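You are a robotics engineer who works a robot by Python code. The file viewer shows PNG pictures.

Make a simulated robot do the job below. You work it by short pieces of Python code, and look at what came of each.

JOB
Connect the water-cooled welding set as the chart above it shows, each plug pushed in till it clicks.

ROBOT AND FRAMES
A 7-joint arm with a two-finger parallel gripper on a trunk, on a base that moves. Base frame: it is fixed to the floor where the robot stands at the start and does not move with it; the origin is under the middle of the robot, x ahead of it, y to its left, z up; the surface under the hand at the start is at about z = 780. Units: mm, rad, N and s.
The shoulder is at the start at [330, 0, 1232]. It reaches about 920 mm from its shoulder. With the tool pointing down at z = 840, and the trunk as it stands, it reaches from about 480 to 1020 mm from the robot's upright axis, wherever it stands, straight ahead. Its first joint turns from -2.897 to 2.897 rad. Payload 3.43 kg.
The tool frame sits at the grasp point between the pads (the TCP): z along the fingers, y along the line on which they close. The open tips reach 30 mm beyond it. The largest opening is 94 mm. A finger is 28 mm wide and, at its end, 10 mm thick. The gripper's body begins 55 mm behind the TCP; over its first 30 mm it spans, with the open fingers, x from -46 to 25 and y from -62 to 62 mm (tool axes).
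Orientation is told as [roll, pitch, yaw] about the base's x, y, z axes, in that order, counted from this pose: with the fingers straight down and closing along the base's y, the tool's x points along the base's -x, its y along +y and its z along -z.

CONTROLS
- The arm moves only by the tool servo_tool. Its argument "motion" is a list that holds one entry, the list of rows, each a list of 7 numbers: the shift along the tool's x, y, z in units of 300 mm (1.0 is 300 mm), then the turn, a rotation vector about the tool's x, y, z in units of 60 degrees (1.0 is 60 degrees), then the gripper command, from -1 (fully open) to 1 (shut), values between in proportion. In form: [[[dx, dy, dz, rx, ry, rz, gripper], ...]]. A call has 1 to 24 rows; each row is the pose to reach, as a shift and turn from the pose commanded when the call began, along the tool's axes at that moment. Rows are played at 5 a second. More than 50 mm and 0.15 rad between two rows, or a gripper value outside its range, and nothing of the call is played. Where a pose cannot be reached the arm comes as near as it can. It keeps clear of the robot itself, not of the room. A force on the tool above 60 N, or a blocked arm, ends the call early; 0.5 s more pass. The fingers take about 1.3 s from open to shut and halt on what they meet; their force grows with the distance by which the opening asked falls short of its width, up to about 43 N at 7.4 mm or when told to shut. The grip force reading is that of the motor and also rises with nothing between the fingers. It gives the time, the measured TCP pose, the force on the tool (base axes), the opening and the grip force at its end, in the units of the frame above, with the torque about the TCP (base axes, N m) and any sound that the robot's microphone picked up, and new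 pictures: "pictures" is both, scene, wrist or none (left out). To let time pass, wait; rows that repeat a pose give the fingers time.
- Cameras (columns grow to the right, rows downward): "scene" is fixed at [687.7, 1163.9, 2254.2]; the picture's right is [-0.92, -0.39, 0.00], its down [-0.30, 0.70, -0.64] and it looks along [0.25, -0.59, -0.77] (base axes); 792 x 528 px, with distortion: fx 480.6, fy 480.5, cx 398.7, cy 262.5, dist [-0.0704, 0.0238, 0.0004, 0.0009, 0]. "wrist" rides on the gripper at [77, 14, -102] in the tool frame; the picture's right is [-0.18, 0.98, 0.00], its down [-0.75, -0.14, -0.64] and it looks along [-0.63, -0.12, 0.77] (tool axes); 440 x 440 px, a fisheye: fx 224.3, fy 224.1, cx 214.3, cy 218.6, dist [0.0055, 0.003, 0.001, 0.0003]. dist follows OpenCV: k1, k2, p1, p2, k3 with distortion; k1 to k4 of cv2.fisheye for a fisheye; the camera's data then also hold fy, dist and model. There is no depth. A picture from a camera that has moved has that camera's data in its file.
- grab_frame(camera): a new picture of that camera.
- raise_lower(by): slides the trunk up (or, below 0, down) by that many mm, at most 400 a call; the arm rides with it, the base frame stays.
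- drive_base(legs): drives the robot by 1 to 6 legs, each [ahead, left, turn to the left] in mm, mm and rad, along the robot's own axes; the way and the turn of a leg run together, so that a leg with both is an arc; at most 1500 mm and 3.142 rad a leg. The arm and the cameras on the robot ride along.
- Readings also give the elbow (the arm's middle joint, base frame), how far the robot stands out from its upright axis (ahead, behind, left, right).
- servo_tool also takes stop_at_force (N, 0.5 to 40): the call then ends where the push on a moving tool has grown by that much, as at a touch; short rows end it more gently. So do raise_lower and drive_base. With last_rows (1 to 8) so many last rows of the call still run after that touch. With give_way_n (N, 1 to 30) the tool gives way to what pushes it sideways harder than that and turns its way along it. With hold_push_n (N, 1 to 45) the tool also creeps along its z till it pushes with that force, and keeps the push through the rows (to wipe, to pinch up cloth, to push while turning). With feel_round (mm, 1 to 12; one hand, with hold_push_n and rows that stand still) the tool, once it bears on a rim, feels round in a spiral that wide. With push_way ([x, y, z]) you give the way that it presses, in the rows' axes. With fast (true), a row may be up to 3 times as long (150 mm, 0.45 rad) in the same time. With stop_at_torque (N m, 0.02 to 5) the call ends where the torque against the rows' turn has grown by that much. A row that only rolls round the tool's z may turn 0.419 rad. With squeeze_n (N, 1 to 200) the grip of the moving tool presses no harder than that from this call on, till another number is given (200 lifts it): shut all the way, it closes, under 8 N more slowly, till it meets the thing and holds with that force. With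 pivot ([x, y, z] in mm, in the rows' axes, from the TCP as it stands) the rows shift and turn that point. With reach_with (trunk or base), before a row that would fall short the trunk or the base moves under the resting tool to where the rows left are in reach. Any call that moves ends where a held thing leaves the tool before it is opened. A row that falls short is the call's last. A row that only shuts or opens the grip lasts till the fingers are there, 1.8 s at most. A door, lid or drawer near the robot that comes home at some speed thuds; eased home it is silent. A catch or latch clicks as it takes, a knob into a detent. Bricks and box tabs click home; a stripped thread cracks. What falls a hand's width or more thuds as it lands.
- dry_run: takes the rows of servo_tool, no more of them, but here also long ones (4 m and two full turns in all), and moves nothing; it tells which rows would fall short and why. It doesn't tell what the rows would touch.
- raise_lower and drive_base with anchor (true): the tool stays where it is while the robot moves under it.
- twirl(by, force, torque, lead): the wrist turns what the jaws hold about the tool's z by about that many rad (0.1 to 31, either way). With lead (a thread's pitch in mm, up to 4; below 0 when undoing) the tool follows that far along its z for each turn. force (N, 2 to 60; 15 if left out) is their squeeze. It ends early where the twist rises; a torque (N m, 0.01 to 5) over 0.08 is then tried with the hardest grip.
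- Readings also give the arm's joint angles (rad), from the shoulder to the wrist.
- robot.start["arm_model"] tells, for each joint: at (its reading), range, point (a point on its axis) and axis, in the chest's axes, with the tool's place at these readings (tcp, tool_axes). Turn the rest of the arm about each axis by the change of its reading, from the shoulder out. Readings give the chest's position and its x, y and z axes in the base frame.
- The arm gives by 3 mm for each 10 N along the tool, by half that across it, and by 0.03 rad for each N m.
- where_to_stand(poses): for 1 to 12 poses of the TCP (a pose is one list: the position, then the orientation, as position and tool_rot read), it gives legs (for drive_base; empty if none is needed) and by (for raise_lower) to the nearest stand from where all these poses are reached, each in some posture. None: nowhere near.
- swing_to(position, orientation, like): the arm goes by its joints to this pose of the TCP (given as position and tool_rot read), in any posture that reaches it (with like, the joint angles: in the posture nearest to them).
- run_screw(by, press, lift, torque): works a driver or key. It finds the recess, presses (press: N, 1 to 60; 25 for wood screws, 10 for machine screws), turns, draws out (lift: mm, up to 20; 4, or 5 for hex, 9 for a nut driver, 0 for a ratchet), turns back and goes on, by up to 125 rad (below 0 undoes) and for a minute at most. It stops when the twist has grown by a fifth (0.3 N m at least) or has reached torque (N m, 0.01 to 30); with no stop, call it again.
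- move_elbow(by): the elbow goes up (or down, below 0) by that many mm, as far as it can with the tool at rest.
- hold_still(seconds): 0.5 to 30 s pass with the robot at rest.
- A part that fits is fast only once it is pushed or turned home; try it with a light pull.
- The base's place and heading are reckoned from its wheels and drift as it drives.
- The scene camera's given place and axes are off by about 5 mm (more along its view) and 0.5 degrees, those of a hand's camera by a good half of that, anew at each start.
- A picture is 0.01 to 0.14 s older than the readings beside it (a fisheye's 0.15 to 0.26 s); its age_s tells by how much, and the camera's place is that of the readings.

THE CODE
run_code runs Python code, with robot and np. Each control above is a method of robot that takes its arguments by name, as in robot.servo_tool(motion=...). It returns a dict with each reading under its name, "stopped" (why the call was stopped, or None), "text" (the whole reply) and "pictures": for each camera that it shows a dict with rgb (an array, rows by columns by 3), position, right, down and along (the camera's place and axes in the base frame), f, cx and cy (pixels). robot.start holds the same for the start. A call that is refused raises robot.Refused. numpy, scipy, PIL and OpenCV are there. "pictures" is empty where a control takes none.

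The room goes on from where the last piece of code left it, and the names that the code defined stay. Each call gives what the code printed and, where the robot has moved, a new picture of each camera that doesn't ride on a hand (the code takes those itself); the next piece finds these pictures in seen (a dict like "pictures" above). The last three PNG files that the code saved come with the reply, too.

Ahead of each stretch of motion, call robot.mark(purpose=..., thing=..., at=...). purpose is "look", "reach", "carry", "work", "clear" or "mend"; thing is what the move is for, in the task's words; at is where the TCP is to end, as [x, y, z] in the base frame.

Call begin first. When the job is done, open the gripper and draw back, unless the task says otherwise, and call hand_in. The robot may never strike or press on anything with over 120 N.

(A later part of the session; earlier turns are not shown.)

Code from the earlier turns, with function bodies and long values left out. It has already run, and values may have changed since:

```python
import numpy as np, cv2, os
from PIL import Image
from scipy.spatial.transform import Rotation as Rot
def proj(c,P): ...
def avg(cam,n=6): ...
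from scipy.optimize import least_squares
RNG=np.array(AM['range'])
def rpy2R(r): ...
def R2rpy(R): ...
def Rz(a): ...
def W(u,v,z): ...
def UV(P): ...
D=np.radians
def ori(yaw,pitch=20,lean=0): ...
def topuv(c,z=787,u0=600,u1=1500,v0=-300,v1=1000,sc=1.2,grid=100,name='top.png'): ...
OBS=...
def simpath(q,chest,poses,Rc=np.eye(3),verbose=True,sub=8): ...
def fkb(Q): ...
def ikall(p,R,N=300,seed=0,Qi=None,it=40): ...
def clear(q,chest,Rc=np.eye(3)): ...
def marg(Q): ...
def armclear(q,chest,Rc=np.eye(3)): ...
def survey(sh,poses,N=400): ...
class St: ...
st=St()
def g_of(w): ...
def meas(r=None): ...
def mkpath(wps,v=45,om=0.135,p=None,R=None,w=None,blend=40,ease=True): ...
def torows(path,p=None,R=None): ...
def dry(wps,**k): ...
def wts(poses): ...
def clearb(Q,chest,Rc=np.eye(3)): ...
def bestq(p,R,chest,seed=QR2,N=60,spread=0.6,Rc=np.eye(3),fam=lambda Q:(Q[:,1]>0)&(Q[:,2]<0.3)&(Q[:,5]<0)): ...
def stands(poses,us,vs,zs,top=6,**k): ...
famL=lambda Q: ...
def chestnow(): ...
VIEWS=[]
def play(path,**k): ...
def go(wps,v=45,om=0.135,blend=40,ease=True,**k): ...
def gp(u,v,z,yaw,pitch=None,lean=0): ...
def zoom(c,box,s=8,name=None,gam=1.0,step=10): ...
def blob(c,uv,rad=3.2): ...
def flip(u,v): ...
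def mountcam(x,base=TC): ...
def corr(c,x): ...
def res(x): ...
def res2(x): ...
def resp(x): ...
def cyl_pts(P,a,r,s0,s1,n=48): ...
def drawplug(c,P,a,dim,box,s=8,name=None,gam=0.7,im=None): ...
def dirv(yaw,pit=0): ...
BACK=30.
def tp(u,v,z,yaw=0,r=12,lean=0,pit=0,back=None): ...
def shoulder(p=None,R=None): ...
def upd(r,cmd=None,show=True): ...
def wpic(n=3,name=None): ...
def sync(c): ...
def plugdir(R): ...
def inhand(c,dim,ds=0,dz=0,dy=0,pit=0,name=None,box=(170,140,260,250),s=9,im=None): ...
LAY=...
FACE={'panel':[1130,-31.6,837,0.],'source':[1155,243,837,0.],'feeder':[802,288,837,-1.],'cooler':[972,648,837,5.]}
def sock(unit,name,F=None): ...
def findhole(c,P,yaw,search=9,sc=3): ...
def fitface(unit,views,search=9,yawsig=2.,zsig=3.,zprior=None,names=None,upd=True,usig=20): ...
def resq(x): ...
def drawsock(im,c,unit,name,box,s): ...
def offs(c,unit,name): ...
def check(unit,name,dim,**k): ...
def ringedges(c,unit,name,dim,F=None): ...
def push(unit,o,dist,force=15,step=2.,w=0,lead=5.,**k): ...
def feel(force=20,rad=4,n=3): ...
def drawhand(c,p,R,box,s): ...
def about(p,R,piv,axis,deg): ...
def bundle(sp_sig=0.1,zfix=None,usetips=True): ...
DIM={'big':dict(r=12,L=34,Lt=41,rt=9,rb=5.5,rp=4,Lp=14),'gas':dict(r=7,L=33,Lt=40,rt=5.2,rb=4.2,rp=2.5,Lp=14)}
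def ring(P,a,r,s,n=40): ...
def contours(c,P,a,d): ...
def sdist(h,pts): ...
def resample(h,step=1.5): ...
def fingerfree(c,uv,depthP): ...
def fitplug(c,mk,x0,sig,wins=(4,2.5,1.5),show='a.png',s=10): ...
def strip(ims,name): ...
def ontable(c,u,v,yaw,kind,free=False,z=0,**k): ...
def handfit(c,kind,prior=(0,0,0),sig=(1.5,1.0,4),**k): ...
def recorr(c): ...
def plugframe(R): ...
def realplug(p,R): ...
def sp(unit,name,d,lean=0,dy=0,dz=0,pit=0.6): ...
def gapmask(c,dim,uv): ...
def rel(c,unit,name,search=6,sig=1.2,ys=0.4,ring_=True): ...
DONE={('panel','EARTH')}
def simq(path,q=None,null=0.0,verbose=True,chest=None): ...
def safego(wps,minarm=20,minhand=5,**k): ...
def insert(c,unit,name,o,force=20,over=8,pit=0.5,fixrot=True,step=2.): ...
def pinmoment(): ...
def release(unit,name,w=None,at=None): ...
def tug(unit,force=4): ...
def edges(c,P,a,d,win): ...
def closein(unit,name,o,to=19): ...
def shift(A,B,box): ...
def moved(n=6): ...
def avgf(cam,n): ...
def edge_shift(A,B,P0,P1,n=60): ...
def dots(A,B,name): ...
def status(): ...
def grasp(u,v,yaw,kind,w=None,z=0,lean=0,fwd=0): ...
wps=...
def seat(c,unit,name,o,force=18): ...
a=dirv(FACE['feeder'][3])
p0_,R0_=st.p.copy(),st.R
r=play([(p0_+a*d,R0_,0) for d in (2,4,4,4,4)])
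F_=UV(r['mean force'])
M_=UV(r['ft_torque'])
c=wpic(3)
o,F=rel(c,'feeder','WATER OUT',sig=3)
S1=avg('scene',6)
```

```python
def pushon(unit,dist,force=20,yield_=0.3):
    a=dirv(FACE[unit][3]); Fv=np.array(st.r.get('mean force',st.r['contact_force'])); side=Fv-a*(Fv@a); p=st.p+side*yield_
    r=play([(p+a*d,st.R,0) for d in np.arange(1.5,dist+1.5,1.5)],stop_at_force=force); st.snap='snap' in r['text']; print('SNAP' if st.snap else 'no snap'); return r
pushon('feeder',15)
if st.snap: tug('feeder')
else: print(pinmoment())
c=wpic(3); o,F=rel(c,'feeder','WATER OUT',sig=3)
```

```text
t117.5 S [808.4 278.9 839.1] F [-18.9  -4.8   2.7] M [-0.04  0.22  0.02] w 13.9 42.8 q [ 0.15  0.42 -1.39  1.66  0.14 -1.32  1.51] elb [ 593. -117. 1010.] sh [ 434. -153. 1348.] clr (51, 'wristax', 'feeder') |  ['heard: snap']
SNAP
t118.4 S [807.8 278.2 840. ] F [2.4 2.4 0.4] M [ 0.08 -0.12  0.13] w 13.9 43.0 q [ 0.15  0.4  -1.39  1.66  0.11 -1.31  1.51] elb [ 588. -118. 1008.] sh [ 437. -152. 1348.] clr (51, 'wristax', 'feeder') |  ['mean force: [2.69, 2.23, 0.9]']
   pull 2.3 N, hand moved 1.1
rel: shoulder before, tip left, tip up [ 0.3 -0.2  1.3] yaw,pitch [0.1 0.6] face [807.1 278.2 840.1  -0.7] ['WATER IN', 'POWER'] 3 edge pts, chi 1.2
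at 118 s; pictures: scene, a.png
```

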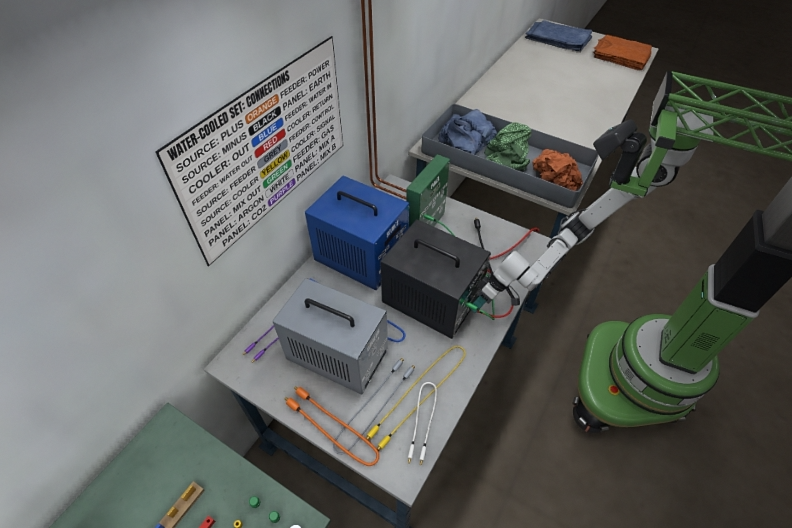

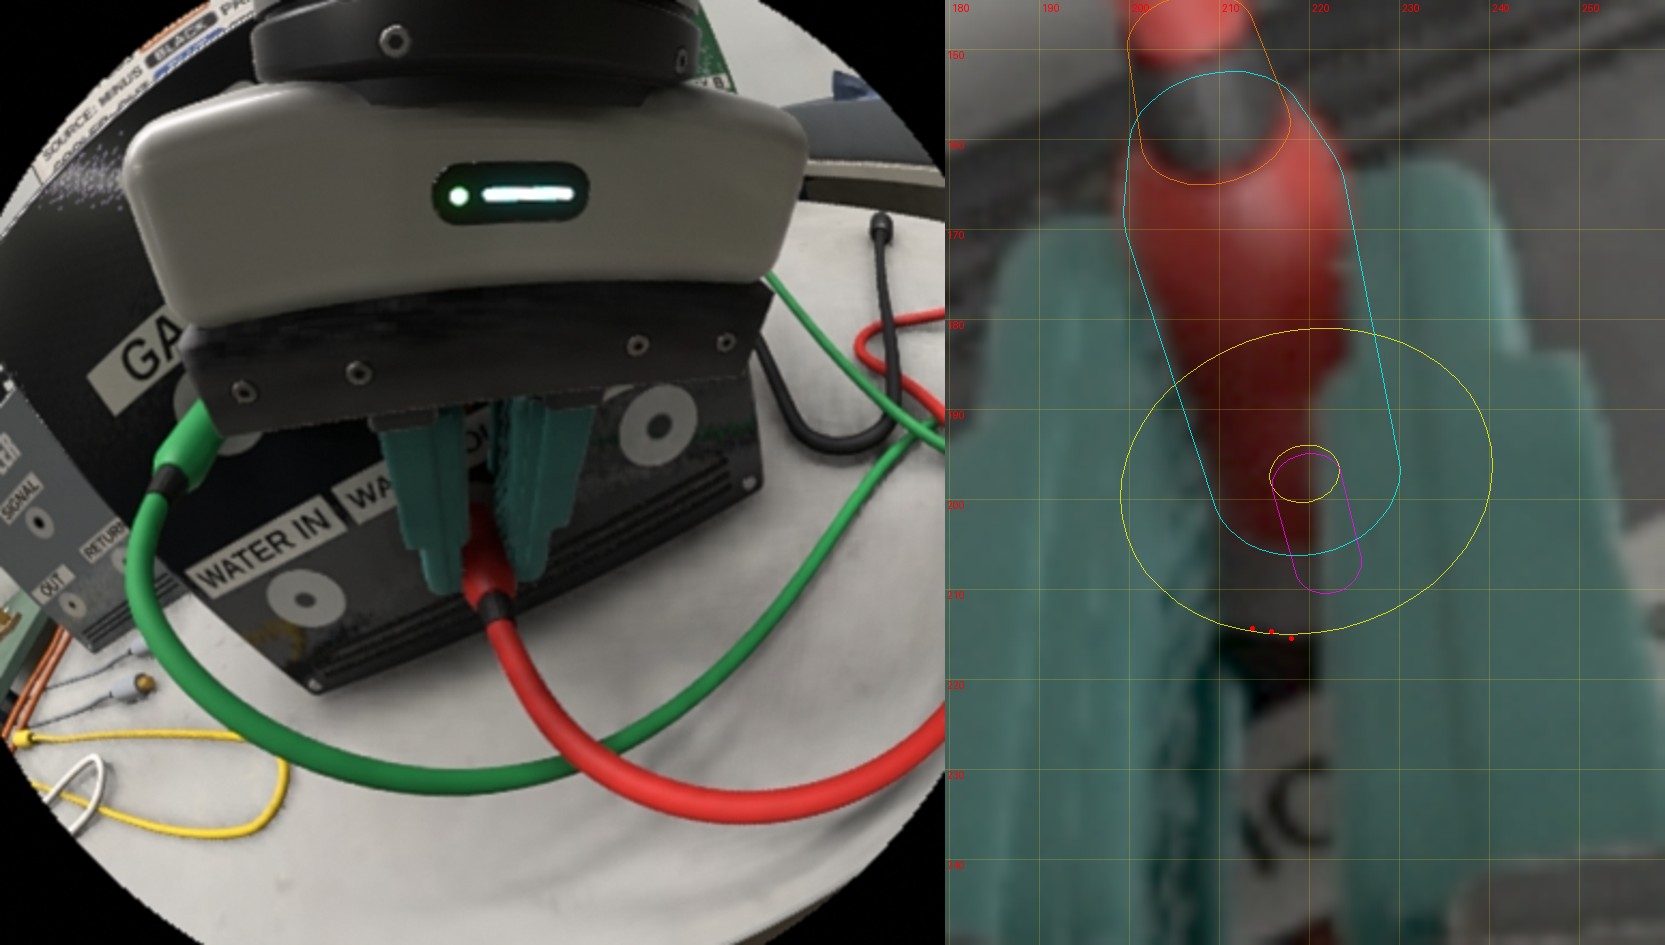

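```python
release('feeder','WATER OUT',w=28); st.hx=np.zeros(5)
FACE['cooler']=[980,643,840,5.]
o=fitface('cooler',[recorr(v) for v in VIEWS[-12:] if UV(v['tp'])[1]>200 and UV(v['tp'])[2]<1000],search=14,zsig=0.5,zprior=840)
st.rad=9
P2=[('grey',tp(880,572,789,-90,9)),('ctrl',sp('feeder','CONTROL',0)),('white',tp(702,822,787,108,7)),('white1',tp(733,836,787,108,7))]
stands(P2,[340,400,460],[150,250,350,450],[1250,1300,1350])
```

```text
t119.7 S [806.9 279.1 839.2] F [ 0.5 -0.  -0.4] M [ 0.01  0.   -0.01] w 27.6 0.1 q [ 0.15  0.4  -1.39  1.66  0.11 -1.31  1.51] elb [ 588. -119. 1010.] sh [ 437. -152. 1348.] clr (52, 'wristax', 'feeder') |  ['mean force: [0.54, 0.06, 0.21]']
cooler [969.4 642.6 839.8   5.6] sd [0.9 1.  0.4 0.3] chi 10.2 [(0, 'OUT'), (0, 'RETURN'), (0, 'SIGNAL'), (1, 'OUT'), (1, 'RETURN'), (1, 'SIGNAL'), (2, 'OUT'), (2, 'RETURN'), (2, 'SIGNAL'), (3, 'OUT'), (3, 'RETURN'), (3, 'SIGNAL'), (4, 'OUT'), (4, 'RETURN'), (4, 'SIGNAL'), (5, 'OUT'), (5, 'SIGNAL')]
(np.float64(0.72), 400, 450, 1350, [0.7, 1.0, 1.9, 1.9])
(np.float64(0.72), 400, 350, 1350, [0.7, 0.7, 1.9, 1.9])
(np.float64(0.72), 340, 450, 1350, [0.7, 1.4, 2.1, 2.1])
(np.float64(0.72), 340, 450, 1300, [0.7, 1.1, 1.9, 1.9])
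(np.float64(0.72), 340, 350, 1300, [0.7, 0.9, 1.9, 1.9])
(np.float64(0.65), 340, 450, 1250, [0.6, 1.0, 1.6, 1.6])
at 120 s; pictures: scene
```

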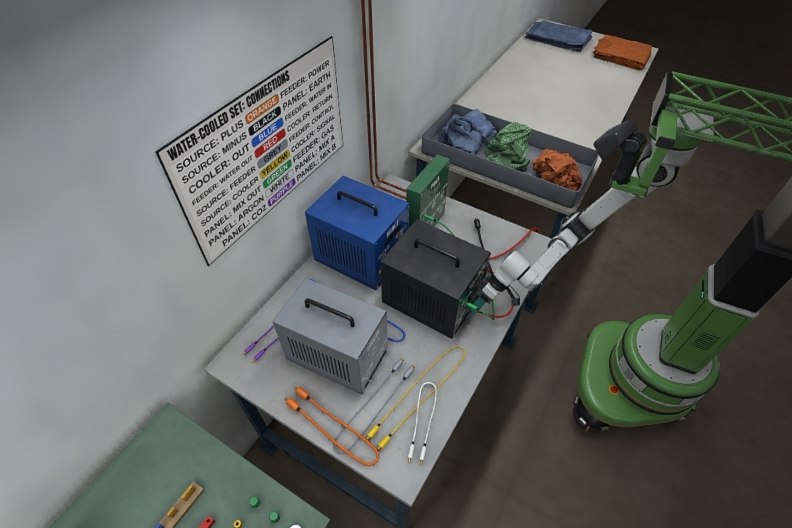

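```python
import inspect, types
names=[k for k,v in globals().items() if isinstance(v,types.FunctionType)]
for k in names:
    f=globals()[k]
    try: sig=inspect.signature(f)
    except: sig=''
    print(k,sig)
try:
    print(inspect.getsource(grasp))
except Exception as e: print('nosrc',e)
print(vars(st).keys() if hasattr(st,'__dict__') else st)
status()
print(DIM); print(FACE); print(OBS); print(DONE)
```

```text
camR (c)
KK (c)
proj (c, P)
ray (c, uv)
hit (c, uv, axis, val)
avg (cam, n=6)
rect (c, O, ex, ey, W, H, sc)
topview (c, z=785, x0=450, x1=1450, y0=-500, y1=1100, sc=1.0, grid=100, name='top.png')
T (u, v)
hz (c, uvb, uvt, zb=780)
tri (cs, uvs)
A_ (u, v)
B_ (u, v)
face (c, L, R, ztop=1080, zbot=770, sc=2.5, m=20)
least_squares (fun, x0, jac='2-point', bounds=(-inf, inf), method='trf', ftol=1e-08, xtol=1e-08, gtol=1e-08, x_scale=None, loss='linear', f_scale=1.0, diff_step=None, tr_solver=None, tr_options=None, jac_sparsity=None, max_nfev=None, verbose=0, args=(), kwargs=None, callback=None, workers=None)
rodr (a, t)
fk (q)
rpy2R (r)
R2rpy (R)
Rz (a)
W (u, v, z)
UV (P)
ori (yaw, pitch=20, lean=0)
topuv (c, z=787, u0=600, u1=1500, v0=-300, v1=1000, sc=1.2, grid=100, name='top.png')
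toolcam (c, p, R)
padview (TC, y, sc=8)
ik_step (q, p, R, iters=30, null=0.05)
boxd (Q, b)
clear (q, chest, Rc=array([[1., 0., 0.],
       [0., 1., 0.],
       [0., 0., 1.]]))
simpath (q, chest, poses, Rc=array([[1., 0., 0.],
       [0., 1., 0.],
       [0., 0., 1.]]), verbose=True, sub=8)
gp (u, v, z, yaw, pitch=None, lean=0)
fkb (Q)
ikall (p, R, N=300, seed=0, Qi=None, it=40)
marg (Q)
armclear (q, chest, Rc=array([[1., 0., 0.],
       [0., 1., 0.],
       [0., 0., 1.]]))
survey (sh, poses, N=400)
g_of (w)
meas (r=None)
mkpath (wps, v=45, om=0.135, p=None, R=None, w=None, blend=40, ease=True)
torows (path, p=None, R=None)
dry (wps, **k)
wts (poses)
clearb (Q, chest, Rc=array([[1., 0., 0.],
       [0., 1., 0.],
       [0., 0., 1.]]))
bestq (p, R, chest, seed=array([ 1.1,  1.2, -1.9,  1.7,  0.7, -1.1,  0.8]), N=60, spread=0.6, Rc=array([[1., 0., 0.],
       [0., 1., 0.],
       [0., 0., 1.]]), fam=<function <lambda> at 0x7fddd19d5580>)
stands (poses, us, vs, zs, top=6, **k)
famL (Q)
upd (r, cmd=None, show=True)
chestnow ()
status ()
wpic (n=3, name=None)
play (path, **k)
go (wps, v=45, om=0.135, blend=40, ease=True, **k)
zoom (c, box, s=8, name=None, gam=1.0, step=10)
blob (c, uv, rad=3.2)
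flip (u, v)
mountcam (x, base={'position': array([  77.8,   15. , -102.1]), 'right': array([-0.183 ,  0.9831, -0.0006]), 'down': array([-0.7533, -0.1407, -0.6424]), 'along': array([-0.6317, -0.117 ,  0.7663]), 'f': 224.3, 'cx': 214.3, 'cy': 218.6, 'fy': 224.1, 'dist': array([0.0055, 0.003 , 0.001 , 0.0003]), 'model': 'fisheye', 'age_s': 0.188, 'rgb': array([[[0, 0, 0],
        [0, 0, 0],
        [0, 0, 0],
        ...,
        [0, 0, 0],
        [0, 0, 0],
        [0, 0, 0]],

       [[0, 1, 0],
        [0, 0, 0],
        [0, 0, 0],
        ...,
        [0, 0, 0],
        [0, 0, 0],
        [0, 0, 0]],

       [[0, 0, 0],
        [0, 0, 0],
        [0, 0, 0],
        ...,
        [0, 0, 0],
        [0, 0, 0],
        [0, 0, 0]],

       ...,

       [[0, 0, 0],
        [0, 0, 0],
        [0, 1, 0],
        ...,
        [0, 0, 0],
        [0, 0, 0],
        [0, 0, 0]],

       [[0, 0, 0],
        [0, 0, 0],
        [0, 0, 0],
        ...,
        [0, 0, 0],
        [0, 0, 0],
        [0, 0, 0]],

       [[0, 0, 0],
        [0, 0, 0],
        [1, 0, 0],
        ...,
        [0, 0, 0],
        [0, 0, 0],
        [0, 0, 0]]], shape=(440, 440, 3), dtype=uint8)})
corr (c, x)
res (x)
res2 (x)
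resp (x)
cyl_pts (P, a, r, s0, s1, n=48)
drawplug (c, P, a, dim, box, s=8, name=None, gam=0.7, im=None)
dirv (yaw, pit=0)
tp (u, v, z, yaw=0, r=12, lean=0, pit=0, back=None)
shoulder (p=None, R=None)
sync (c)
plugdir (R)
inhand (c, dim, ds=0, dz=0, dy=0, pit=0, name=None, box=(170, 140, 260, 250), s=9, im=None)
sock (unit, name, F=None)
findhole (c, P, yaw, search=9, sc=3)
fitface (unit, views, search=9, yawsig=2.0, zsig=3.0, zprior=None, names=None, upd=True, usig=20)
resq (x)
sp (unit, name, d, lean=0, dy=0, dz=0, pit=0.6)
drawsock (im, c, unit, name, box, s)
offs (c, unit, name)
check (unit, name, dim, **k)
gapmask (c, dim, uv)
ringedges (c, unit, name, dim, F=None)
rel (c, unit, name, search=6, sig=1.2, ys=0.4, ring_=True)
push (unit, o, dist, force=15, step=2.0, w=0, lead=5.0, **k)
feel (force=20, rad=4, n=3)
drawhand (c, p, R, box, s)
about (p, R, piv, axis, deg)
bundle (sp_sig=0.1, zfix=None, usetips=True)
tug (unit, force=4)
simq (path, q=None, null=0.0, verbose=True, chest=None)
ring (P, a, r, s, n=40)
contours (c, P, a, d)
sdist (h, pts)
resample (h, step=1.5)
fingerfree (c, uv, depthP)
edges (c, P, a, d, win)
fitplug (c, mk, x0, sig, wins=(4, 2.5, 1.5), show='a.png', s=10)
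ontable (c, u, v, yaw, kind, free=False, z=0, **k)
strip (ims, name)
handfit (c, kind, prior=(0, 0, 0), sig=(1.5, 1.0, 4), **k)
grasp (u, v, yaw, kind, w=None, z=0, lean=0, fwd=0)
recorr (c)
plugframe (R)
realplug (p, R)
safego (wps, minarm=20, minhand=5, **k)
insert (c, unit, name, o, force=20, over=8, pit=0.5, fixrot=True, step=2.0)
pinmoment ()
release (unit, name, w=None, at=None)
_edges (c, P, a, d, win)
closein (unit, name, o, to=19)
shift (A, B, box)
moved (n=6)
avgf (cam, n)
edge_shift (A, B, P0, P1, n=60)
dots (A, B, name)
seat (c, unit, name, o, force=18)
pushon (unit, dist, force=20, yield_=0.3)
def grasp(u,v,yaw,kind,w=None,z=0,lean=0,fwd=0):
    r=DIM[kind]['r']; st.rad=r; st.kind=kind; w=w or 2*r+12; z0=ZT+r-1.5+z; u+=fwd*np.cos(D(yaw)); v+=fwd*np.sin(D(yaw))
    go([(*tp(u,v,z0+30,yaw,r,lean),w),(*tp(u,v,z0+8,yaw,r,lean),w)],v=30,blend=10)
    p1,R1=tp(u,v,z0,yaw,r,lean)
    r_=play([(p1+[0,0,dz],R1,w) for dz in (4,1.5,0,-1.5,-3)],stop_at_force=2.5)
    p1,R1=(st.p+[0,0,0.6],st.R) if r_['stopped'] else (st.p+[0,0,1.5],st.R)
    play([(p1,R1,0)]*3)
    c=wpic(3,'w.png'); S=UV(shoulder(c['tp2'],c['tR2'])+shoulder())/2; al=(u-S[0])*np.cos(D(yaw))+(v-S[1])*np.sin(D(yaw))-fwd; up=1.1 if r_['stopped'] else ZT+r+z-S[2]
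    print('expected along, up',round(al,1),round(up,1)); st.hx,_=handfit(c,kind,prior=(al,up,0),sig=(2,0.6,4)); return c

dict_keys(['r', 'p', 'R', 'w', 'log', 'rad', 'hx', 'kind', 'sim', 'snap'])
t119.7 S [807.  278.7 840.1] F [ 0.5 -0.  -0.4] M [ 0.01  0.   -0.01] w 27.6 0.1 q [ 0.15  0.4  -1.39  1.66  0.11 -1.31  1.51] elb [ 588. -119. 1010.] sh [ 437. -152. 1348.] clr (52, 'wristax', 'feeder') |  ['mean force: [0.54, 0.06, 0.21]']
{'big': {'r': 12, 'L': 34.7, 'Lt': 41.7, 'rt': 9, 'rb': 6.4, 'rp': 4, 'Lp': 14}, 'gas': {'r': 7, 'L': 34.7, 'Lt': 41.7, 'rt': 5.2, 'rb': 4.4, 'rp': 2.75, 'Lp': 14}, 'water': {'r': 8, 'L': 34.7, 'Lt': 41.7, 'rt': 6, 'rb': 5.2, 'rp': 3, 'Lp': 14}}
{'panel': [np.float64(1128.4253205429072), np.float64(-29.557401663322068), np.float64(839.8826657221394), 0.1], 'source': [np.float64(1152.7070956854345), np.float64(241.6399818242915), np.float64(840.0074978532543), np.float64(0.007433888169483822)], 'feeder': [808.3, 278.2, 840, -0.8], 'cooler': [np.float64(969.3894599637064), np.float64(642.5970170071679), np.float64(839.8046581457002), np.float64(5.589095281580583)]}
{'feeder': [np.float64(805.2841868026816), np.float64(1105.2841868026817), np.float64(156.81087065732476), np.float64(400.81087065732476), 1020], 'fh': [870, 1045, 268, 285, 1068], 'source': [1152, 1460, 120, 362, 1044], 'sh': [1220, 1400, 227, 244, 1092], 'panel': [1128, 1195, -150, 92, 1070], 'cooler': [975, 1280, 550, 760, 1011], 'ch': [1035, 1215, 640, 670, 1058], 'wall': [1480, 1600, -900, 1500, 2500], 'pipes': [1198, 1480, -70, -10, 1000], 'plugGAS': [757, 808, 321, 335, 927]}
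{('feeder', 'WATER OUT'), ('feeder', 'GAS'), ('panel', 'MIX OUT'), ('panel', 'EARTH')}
at 120 s; pictures: none, as the robot has not moved
```

```python
cs=avg('scene',8)
Image.fromarray(cs['rgb'].astype(np.uint8)).resize((1584,1056),Image.LANCZOS).save('s.png')
topuv(cs,787,600,1500,-300,1000,1.2,100,'top.png')
c=wpic(3,'w.png')
```

```text
at 120 s; pictures: s.png, top.png, w.png
```

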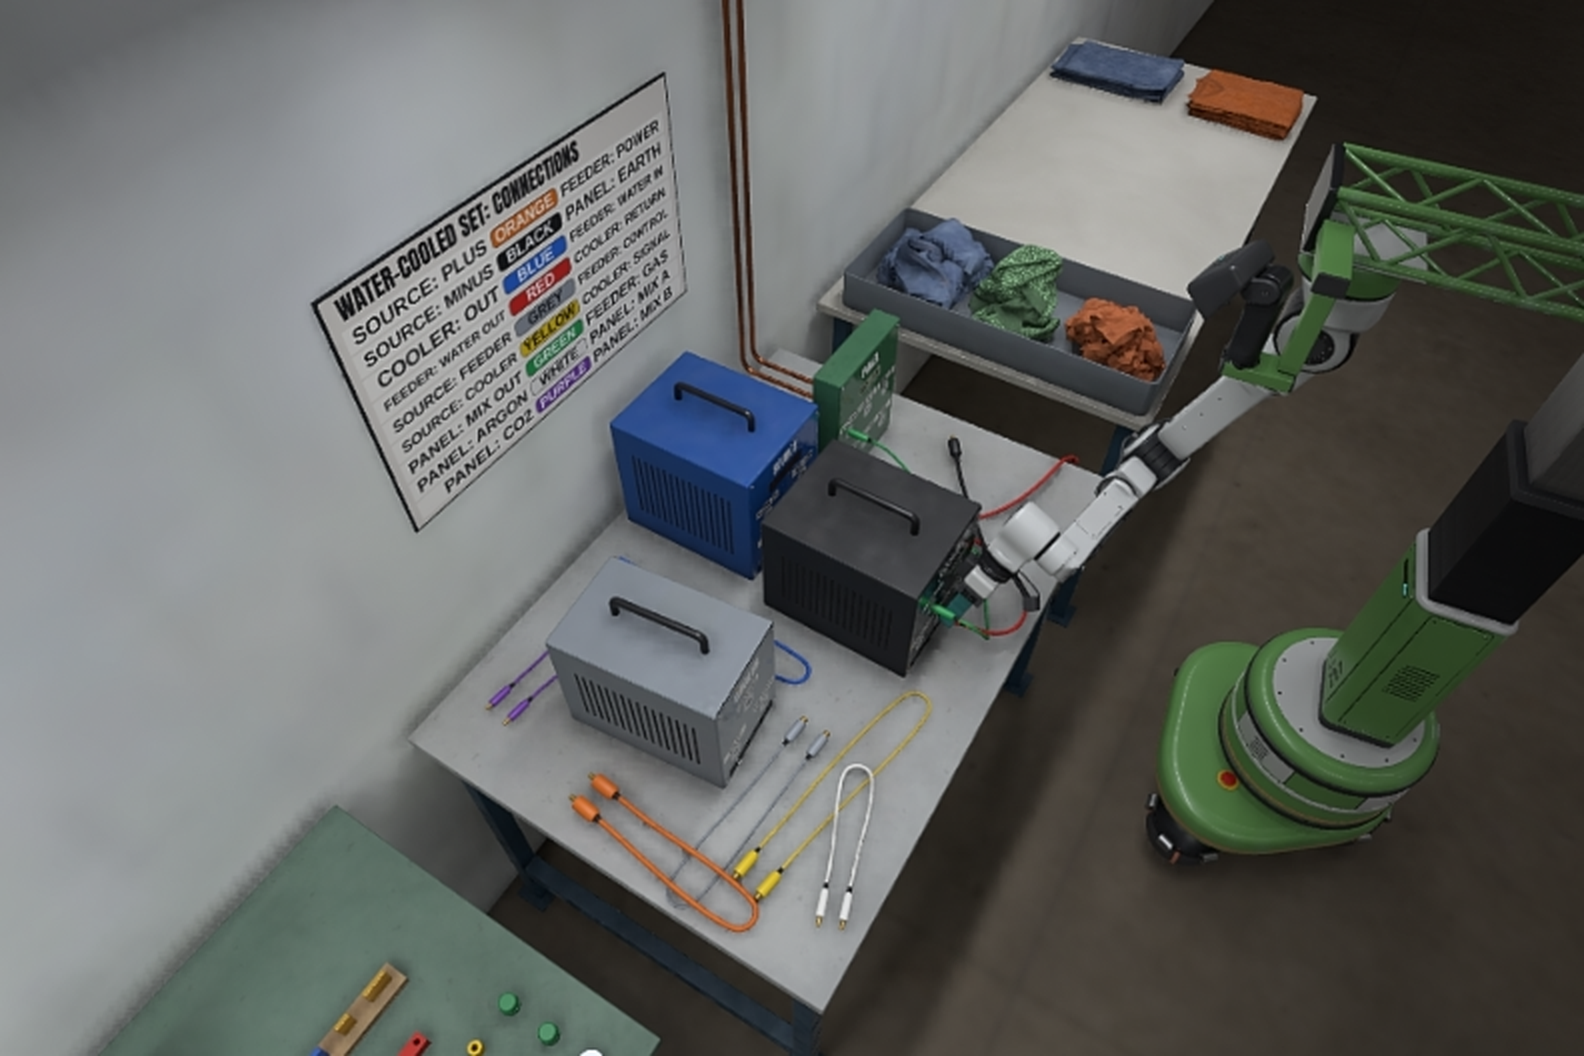

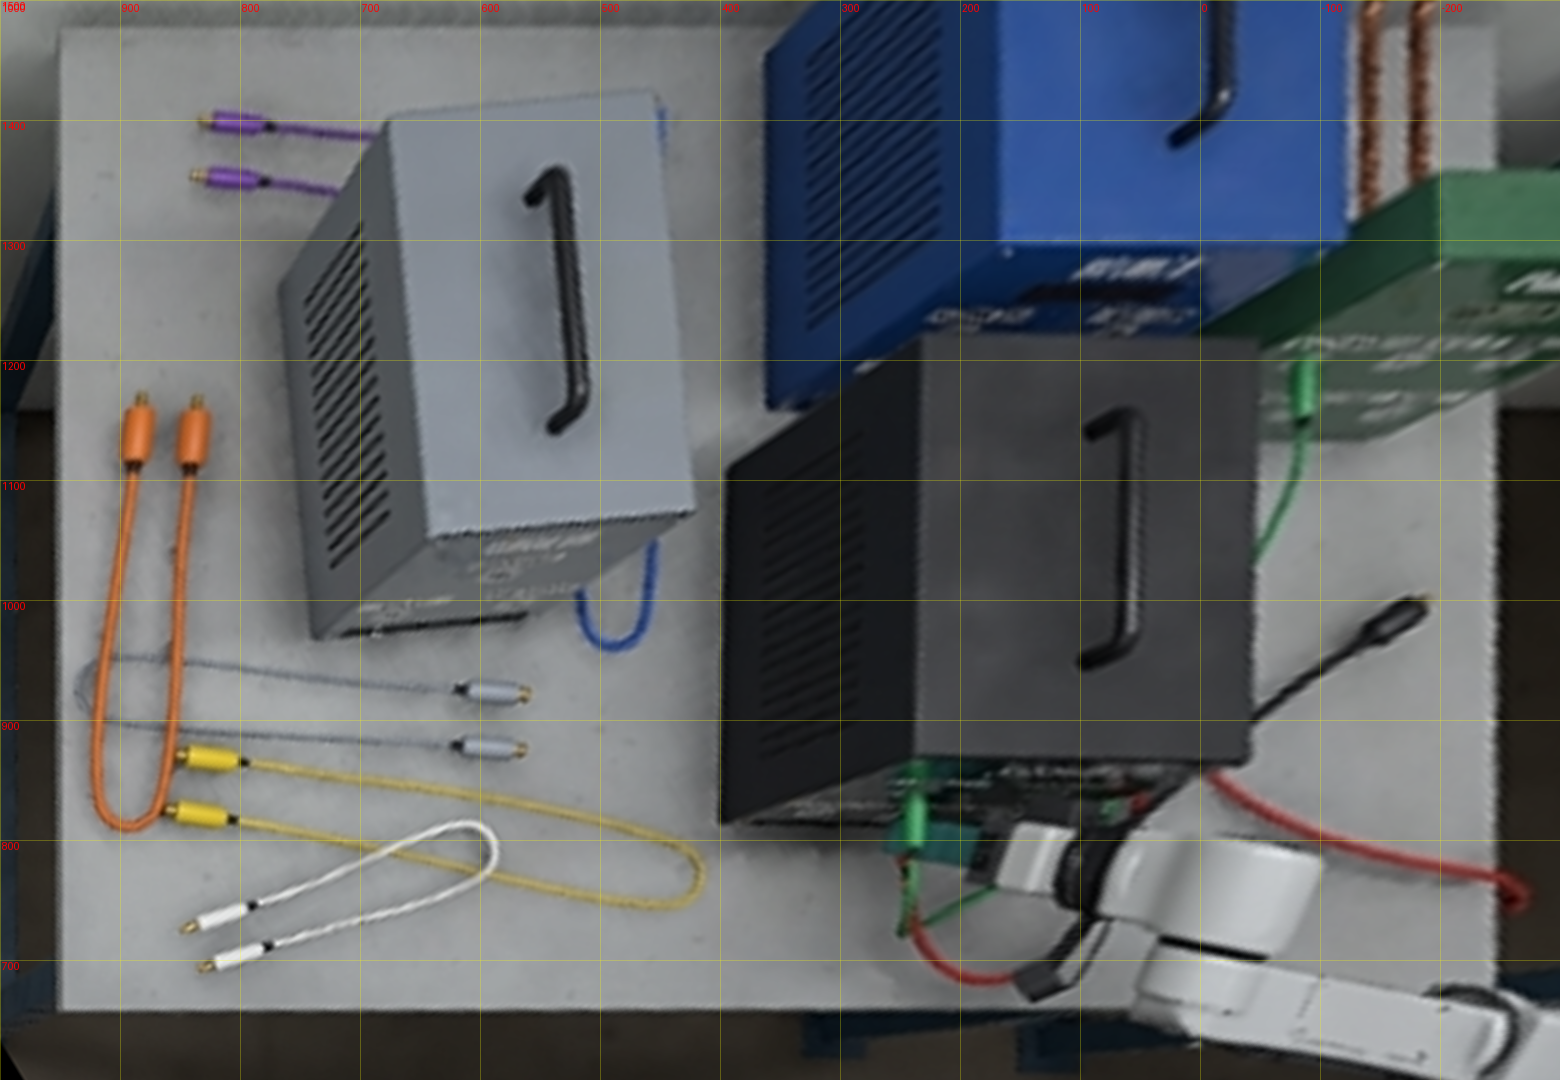

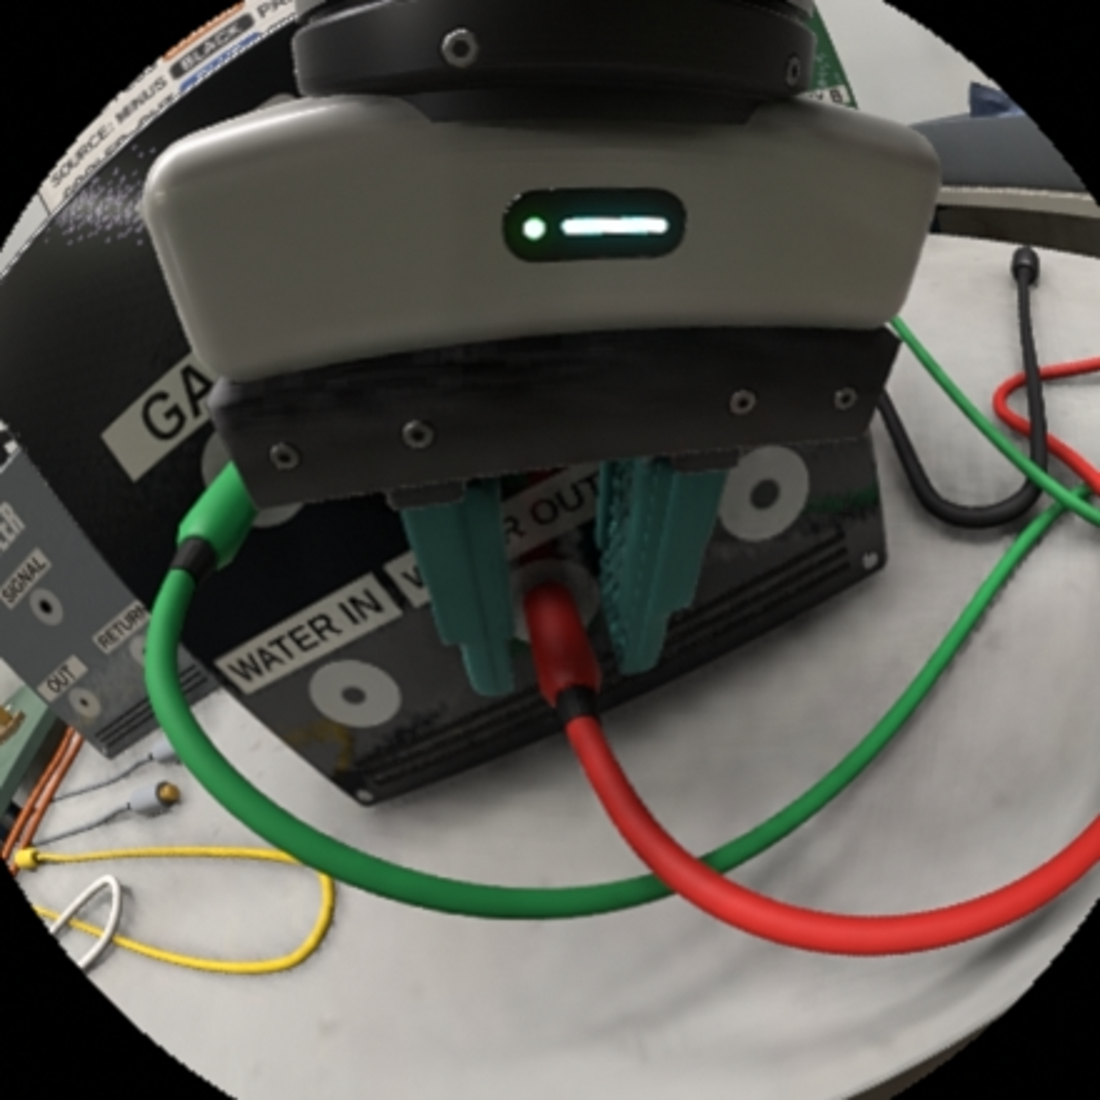

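```python
import time
print(BACK, RNG.round(2).tolist()); print(st.r['robot x, y, heading'], UV(st.p), np.degrees(R2rpy(st.R)))
DIM['sig']=dict(r=9,L=34.7,Lt=41.7,rt=6.75,rb=5,rp=5,Lp=10)
st.hx=np.zeros(5); keep=st.rad; st.rad=9
poses=[('grey',tp(878,572,789,-90,9)),('ctl',sp('feeder','CONTROL',0)),('ctl26',sp('feeder','CONTROL',30)),('white',tp(702,822,787,108,7)),('white2',tp(733,836,787,112,7))]
st.rad=keep
stands(poses,[330,380,430],[250,350,450],[1290,1348],top=10)
```

```text
30.0 [[-2.86, 2.86], [-1.15, 2.16], [-2.57, 2.57], [0.03, 2.57], [-2.86, 2.86], [-2.01, 2.01], [-3.0, 3.0]]
[79.6, -210.5, -0.003] [778.20691151 268.51110382 865.1       ] [ 23.60586116 -17.76169165 -16.04281826]
(np.float64(0.75), 380, 450, 1348, [0.7, 1.1, 0.9, 2.0, 1.9])
(np.float64(0.75), 330, 450, 1348, [0.7, 1.4, 1.2, 2.2, 2.1])
(np.float64(0.75), 330, 450, 1290, [0.7, 1.2, 1.0, 1.9, 1.9])
(np.float64(0.68), 380, 350, 1348, [0.7, 0.8, 0.7, 2.0, 2.0])
(np.float64(0.67), 330, 350, 1290, [0.7, 0.9, 0.7, 1.9, 1.9])
(np.float64(0.57), 430, 450, 1348, [0.6, 0.8, 0.7, 1.8, 1.7])
(np.float64(0.56), 380, 450, 1290, [0.6, 0.8, 0.7, 1.7, 1.6])
(np.float64(0.37), 430, 350, 1348, [0.6, 0.5, 0.4, 1.8, 1.8])
(np.float64(0.37), 380, 350, 1290, [0.6, 0.5, 0.4, 1.6, 1.7])
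(np.float64(0.33), 430, 450, 1290, [0.3, 0.5, 0.4, 1.4, 1.3])
at 120 s; pictures: none, as the robot has not moved
```

```python
st.p,st.R=meas()
up=W(0,-np.sin(D(22)),np.cos(D(22))); back=-dirv(-0.8)
p1=st.p+up*50+back*12; p2=W(765,205,1000)
wps=[(p1,st.R,28),(p2,ori(-25,22,5),30)]
path=mkpath(wps,v=42,blend=25); q=simq(path)
# after the drive
dW=W(-72,592,0); ch=chestnow()[0]+dW
hov=tp(878,572,789+62,-90,9)
path2=mkpath([(hov[0]+W(-50,30,50),ori(-75,22,0),30),(*hov,30)],p=p2+dW,R=wps[-1][1],w=30); q2=simq(path2,q,chest=ch)
print(dW, UV(ch))
st.rad=9
g=tp(878,572,789,-90,9); q3=simq(mkpath([(*g,30)],p=hov[0],R=hov[1],w=30),q2,chest=ch)
a=sp('feeder','CONTROL',26)
path4=mkpath([(*tp(860,540,880,-85,9),0),(*tp(745,400,960,-45,9),0),(*tp(745,255,950,-12,9),0),(*a,0),(*sp('feeder','CONTROL',0),0)],p=g[0],R=g[1],w=0); q4=simq(path4,q3,chest=ch)
```

```text
7 rows; end q [ 0.    0.63 -1.33  1.94  0.25 -2.01  1.98] elb [ 656.  -86. 1054.] arm (63, 'feeder', 'wristax', 0) hand (6, 'feeder', 'body', 0) margin (0.0, 'j6', 5) err 34.4
10 rows; end q [ 0.34  1.02 -1.69  1.34  0.92 -1.71  2.8 ] elb [ 679.  412. 1150.] arm (66, 'cooler', 'wristax', 9) hand (34, 'cooler', 'body', 9) margin (0.0, 'j6', 0) err 27.6
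[ 13.3723298  596.21236216   0.        ] [ 365.00245928  440.11408696 1348.        ]
2 rows; end q [ 0.26  0.96 -1.72  1.13  0.9  -1.56  2.76] elb [ 667.  439. 1130.] arm (51, 'cooler', 'wristax', 1) hand (34, 'cooler', 'body', 0) margin (0.22, 'j7', 0) err 0.0
15 rows; end q [ 1.66  1.37 -2.18  2.13  0.7  -0.94  0.95] elb [ 413.   83. 1253.] arm (59, 'cooler', 'wristax', 0) hand (5, 'feeder', 'body', 14) margin (0.1, 'j4', 8) err 0.0
at 120 s; pictures: none, as the robot has not moved
```

```python
for p2,R2 in [(W(758,222,960),ori(-15,35,12)),(W(755,225,945),ori(-10,30,15))]:
    wps=[(p1,st.R,28),(p2,R2,30)]
    path=mkpath(wps,v=42,blend=25); q=simq(path)
    path2=mkpath([(hov[0]+W(-50,30,45),ori(-75,22,0),30),(*hov,30)],p=p2+dW,R=wps[-1][1],w=30); q2=simq(path2,q,chest=ch)
    for f in np.linspace(0,1,7): print(min(clear(q,chestnow()[0]+dW*f).values()),end=' ')
    print()
```

```text
6 rows; end q [ 0.02  0.44 -1.4   1.84 -0.22 -1.86  1.77] elb [ 594.  -96. 1015.] arm (64, 'feeder', 'wristax', 0) hand (6, 'feeder', 'body', 0) margin (0.15, 'j6', 5) err 0.0
11 rows; end q [-0.3   0.57 -0.19  1.1  -0.22 -1.87  2.12] elb [ 571.  544. 1055.] arm (66, 'cooler', 'wristax', 10) hand (34, 'cooler', 'body', 10) margin (0.0, 'j6', 5) err 8.7
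(39, 'feeder') (49, 'feeder') (72, 'feeder') (108, 'feeder') (168, 'plugGAS') (187, 'plugGAS') (238, 'plugGAS') 
5 rows; end q [ 0.12  0.38 -1.43  1.88 -0.17 -1.73  1.67] elb [ 578. -112. 1006.] arm (63, 'feeder', 'wristax', 0) hand (6, 'feeder', 'body', 0) margin (0.28, 'j6', 4) err 0.0
12 rows; end q [-0.1   0.58 -0.55  1.15 -0.01 -1.9   2.24] elb [ 585.  513. 1056.] arm (66, 'cooler', 'wristax', 11) hand (34, 'cooler', 'body', 11) margin (0.0, 'j6', 6) err 15.0
(35, 'feeder') (46, 'feeder') (67, 'feeder') (99, 'feeder') (174, 'feeder') (195, 'plugGAS') (240, 'plugGAS')
at 120 s; pictures: none, as the robot has not moved
```

```python
p2,R2=W(755,225,945),ori(-10,30,15)
robot.mark(purpose='clear',thing='red plug in FEEDER: WATER OUT',at=[float(x) for x in p2])
safego([(p1,st.R,28),(p2,R2,30)],v=42,blend=25)
OBS['plugWOUT']=[757,808,270,286,848]
robot.mark(purpose='reach',thing='grey lead plug',at=[float(x) for x in g[0]])
r=robot.drive_base(legs=[[float(dW[0]),float(dW[1]),0.]]); upd(r); print(r['robot x, y, heading'])
st.p,st.R=meas(); print(UV(st.p))
c=wpic(3,'w.png')
dry([(hov[0]+W(-50,30,45),ori(-75,22,0),30),(*hov,30),(*g,30)]);
```

```text
5 rows; end q [ 0.12  0.38 -1.43  1.88 -0.17 -1.73  1.67] elb [ 578. -112. 1006.] arm (63, 'feeder', 'wristax', 0) hand (6, 'feeder', 'body', 0) margin (0.28, 'j6', 4) err 0.0
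t122.0 S [786.8 224.3 925.3] F [ 0.1  0.1 -0.1] M [ 0.03  0.   -0.02] w 30.3 0.0 q [ 0.1   0.38 -1.41  1.88 -0.17 -1.74  1.68] elb [ 580. -111. 1006.] sh [ 437. -152. 1348.] clr (137, 'cam', 'plugGAS') |  
t131.0 S [776.7 400.1 927. ] F [  2.3 -11.8   0.6] M [-0.32 -0.09 -0.12] w 38.1 5.0 q [ 0.11  0.39 -1.4   1.86 -0.2  -1.84  1.66] elb [ 558.   99. 1010.] sh [ 410.   57. 1348.] clr (156, 'wristax', 'feeder') | stopped in leg 1: the force on the tool passed its limit at 68 N (the readi ['stops so far: 2, the hardest at 68 N']
[80.5, 0.9, -0.008]
[742.94948835 405.57858395 946.6       ]
would fall short: row 7, 8, 9, 10, 11, 12, 13 (row 7: the arm is stretched; short by 8.0 mm and 0.035 rad; no clear posture reaches the last pose from here; it does with the base 141.0 mm ahead and 141.0 to the left and the trunk moved by -150.0; with reach_with the robot looks for a place from which the rows are in reach)
at 131 s; hardest force stop 68 N; pictures: scene, w.png
```

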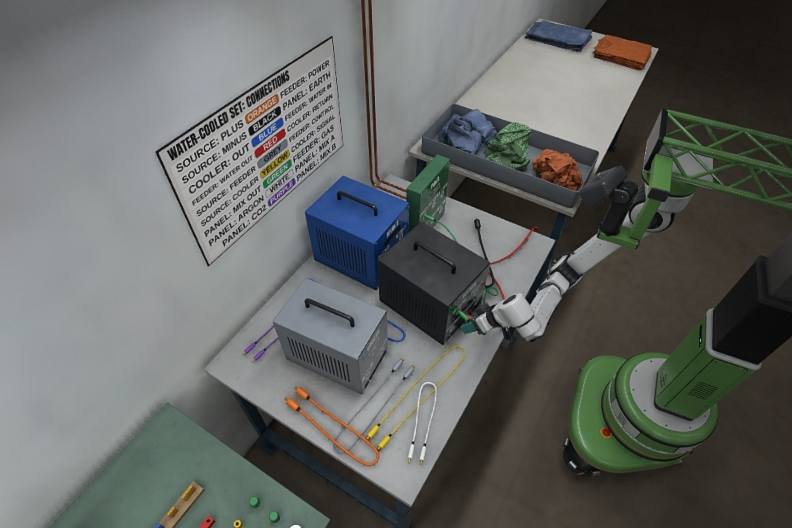

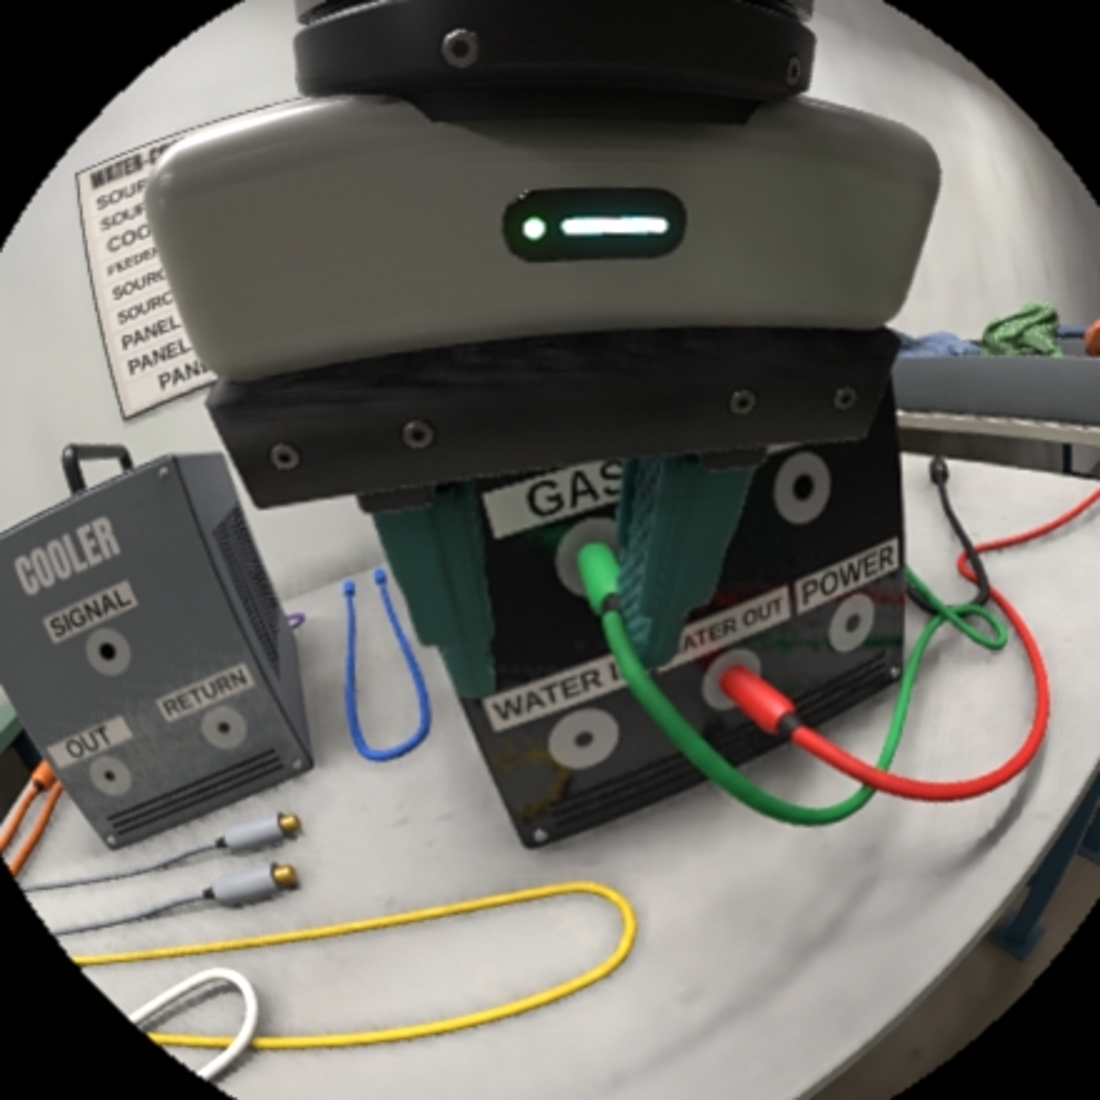

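```python
print(r['text'])
zoom(c,(150,130,270,260),8,'z.png',gam=0.7);
```

```text
time_s: 131.0
position: [793.3, 295.2, 946.6]
tool_rot: [0.183, -0.556, -0.49]
contact_force: [0.6, -12.0, 0.6]
ft_torque: [-0.33, -0.04, -0.12]
grip_width: 38.1
finger_force: 5.0
joint angles: [0.108, 0.393, -1.4, 1.859, -0.199, -1.845, 1.665]
elbow: [566.2, 18.5, 1010.0]
trunk travel left (down, up): [-543.0, 67.0]
robot x, y, heading: [80.5, 0.9, -0.008]
stands out: [744.0, 450.0, 381.0, 333.0]
chest position: [414.2, -2.0, 1348.0]
chest axes: [[1.0, -0.0059, -0.0003], [0.0059, 1.0, 0.0003], [0.0003, -0.0003, 1.0]]
stops so far: 2, the hardest at 68 N
stopped in leg 1: the force on the tool passed its limit at 68 N (the readings are from after the stop); the commanded pose is now the measured one
at 131 s; pictures: z.png
```

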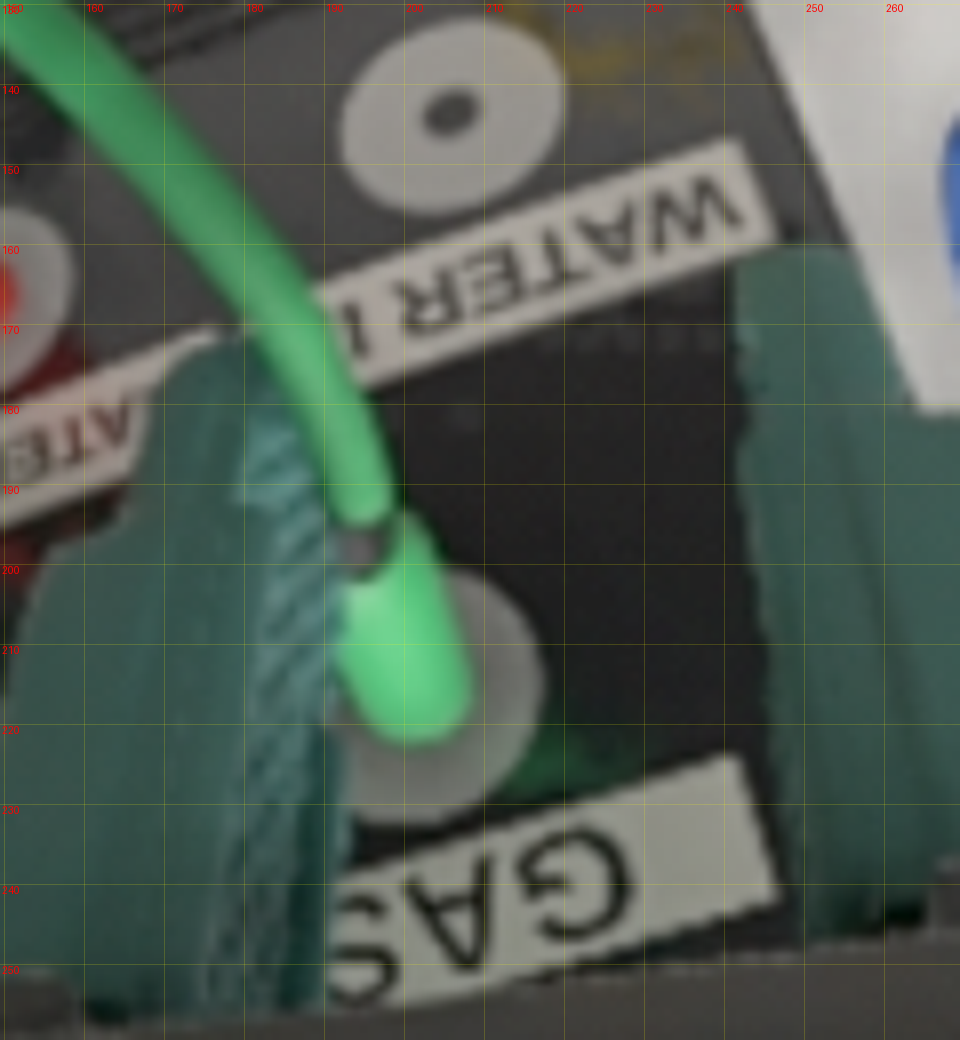

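```python
ODO=dict(R=np.eye(3),t=np.zeros(3))
def xr(r,Q,t):
    for k in('position','elbow','chest position'): r[k]=list(Q@np.array(r[k],float)+t)
    for k in('contact_force','ft_torque','mean force'):
        if k in r: r[k]=list(Q@np.array(r[k],float))
    r['tool_rot']=list(R2rpy(Q@rpy2R(r['tool_rot']))); r['chest axes']=[list(Q@np.array(a)) for a in r['chest axes']]
def xc(c,Q,t):
    for k in('position','tp','tp2'):
        if k in c: c[k]=Q@np.array(c[k],float)+t
    for k in('right','down','along','tR','tR2'):
        if k in c: c[k]=Q@np.array(c[k],float)
def upd(r,cmd=None,show=True):
    r=dict(r); xr(r,ODO['R'],ODO['t']); st.r=r; p,R=meas(r); st.log.append(r['text'])
    if cmd is None or r['stopped'] or np.linalg.norm(cmd[0]-p)>8: st.p,st.R=p,R
    else: st.p,st.R=cmd[0],cmd[1]
    if show: status()
    return r
def play(path,**k):
    r=None
    while path:
        n=len(path); m=n if n<=24 else int(np.ceil(n/np.ceil(n/24))); seg,path=path[:m],path[m:]
        r=robot.servo_tool(motion=[[list(map(float,x)) for x in torows(seg)]],**k); st.w=seg[-1][2]
        r=upd(r,seg[-1])
        if r['stopped'] or 'short' in r['text']: break
    return r
def avg(cam,n=6):
    ps=[robot.grab_frame(camera=cam)['pictures'][cam] for i in range(n)]
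    c=dict(ps[-1]); c['rgb']=np.mean([x['rgb'].astype(float) for x in ps],0).round().astype(np.uint8)
    if cam=='wrist': xc(c,ODO['R'],ODO['t'])
    return c
def applyodo(Q,t,cams=()):
    ODO['R']=Q@ODO['R']; ODO['t']=Q@ODO['t']+t; xr(st.r,Q,t); st.p=Q@st.p+t; st.R=Q@st.R
    for c in cams: xc(c,Q,t)
def fitodo(c,obs,sig=(30,30,1.5),apply=True):
    "obs: (unit,name,uv); planar shift (bench u,v) and turn (deg) about the camera"
    o=np.array(c['position'])
    def QT(x): Q=Rz(D(x[2])); return Q,o-Q@o+W(x[0],x[1],0)
    def f(x):
        cc=dict(c); xc(cc,*QT(x)); cc['position']=cc['position']+[0,0,x[3]]
        for k in('right','down','along'): cc[k]=Rot.from_rotvec([x[4],x[5],0]).apply(cc[k])
        return np.r_[x[:3]/np.array(sig),x[3]/1.0,x[4:]/0.003,np.concatenate([(proj(cc,W(*sock(u,n)))-uv)/0.4 for u,n,uv in obs])]
    s=least_squares(f,np.zeros(6),loss='soft_l1'); sd=np.sqrt(np.diag(np.linalg.inv(s.jac.T@s.jac)))
    print('odo fix du,dv,deg,dz',s.x[:4].round(2),'sd',sd[:3].round(2),'chi',(s.fun**2).sum().round(1),[n for _,n,_ in obs])
    if apply: applyodo(*QT(s.x),cams=[c])
    return s.x
def reloc(c,units=('feeder','cooler','panel'),search=10,sig=(8,8,0.7),apply=True):
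    obs=[]
    for u in units:
        for n in LAY[u]:
            if (u,n) in DONE: continue
            h=findhole(c,W(*sock(u,n)),FACE[u][3],search)
            if h: obs.append((u,n,h[0]))
    if not obs: print('no holes'); return None
    return fitodo(c,obs,sig,apply)
obs=[('feeder','WATER IN',flip(584,738)),('feeder','POWER',flip(851,624)),('feeder','CONTROL',flip(803,487)),('cooler','SIGNAL',flip(107,651)),('cooler','RETURN',flip(223,727)),('cooler','OUT',flip(109,775))]
fitodo(c,obs,sig=(100,100,3)); reloc(c,('feeder','cooler'),6)
status(); print(UV(st.p))
p,R=meas(); w=st.r['grip_width']
for sy in(-1,1): print([UV(p+R@[x,sy*w/2,30]).round() for x in(-14,14)])
```

```text
odo fix du,dv,deg,dz [-14.5  -52.67   5.24   0.16] sd [1.18 4.22 0.5 ] chi 481.3 ['WATER IN', 'POWER', 'CONTROL', 'SIGNAL', 'RETURN', 'OUT']
odo fix du,dv,deg,dz [  2.62 -10.03   1.7    0.2 ] sd [0.92 2.16 0.33] chi 142.8 ['WATER IN', 'POWER', 'CONTROL', 'SIGNAL']
t131.0 S [769.  356.1 927. ] F [  3.7 -11.4   0.6] M [-0.31 -0.12 -0.12] w 38.1 5.0 q [ 0.11  0.39 -1.4   1.86 -0.2  -1.84  1.66] elb [ 588.   31. 1010.] sh [ 447.  -29. 1348.] clr (143, 'cam', 'plugGAS') | stopped in leg 1: the force on the tool passed its limit at 68 N (the readi ['stops so far: 2, the hardest at 68 N']
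[734.80451813 357.37621139 946.6       ]
[array([760., 338., 926.]), array([737., 343., 911.])]
[array([765., 375., 932.]), array([742., 381., 917.])]
at 131 s; pictures: none, as the robot has not moved
```

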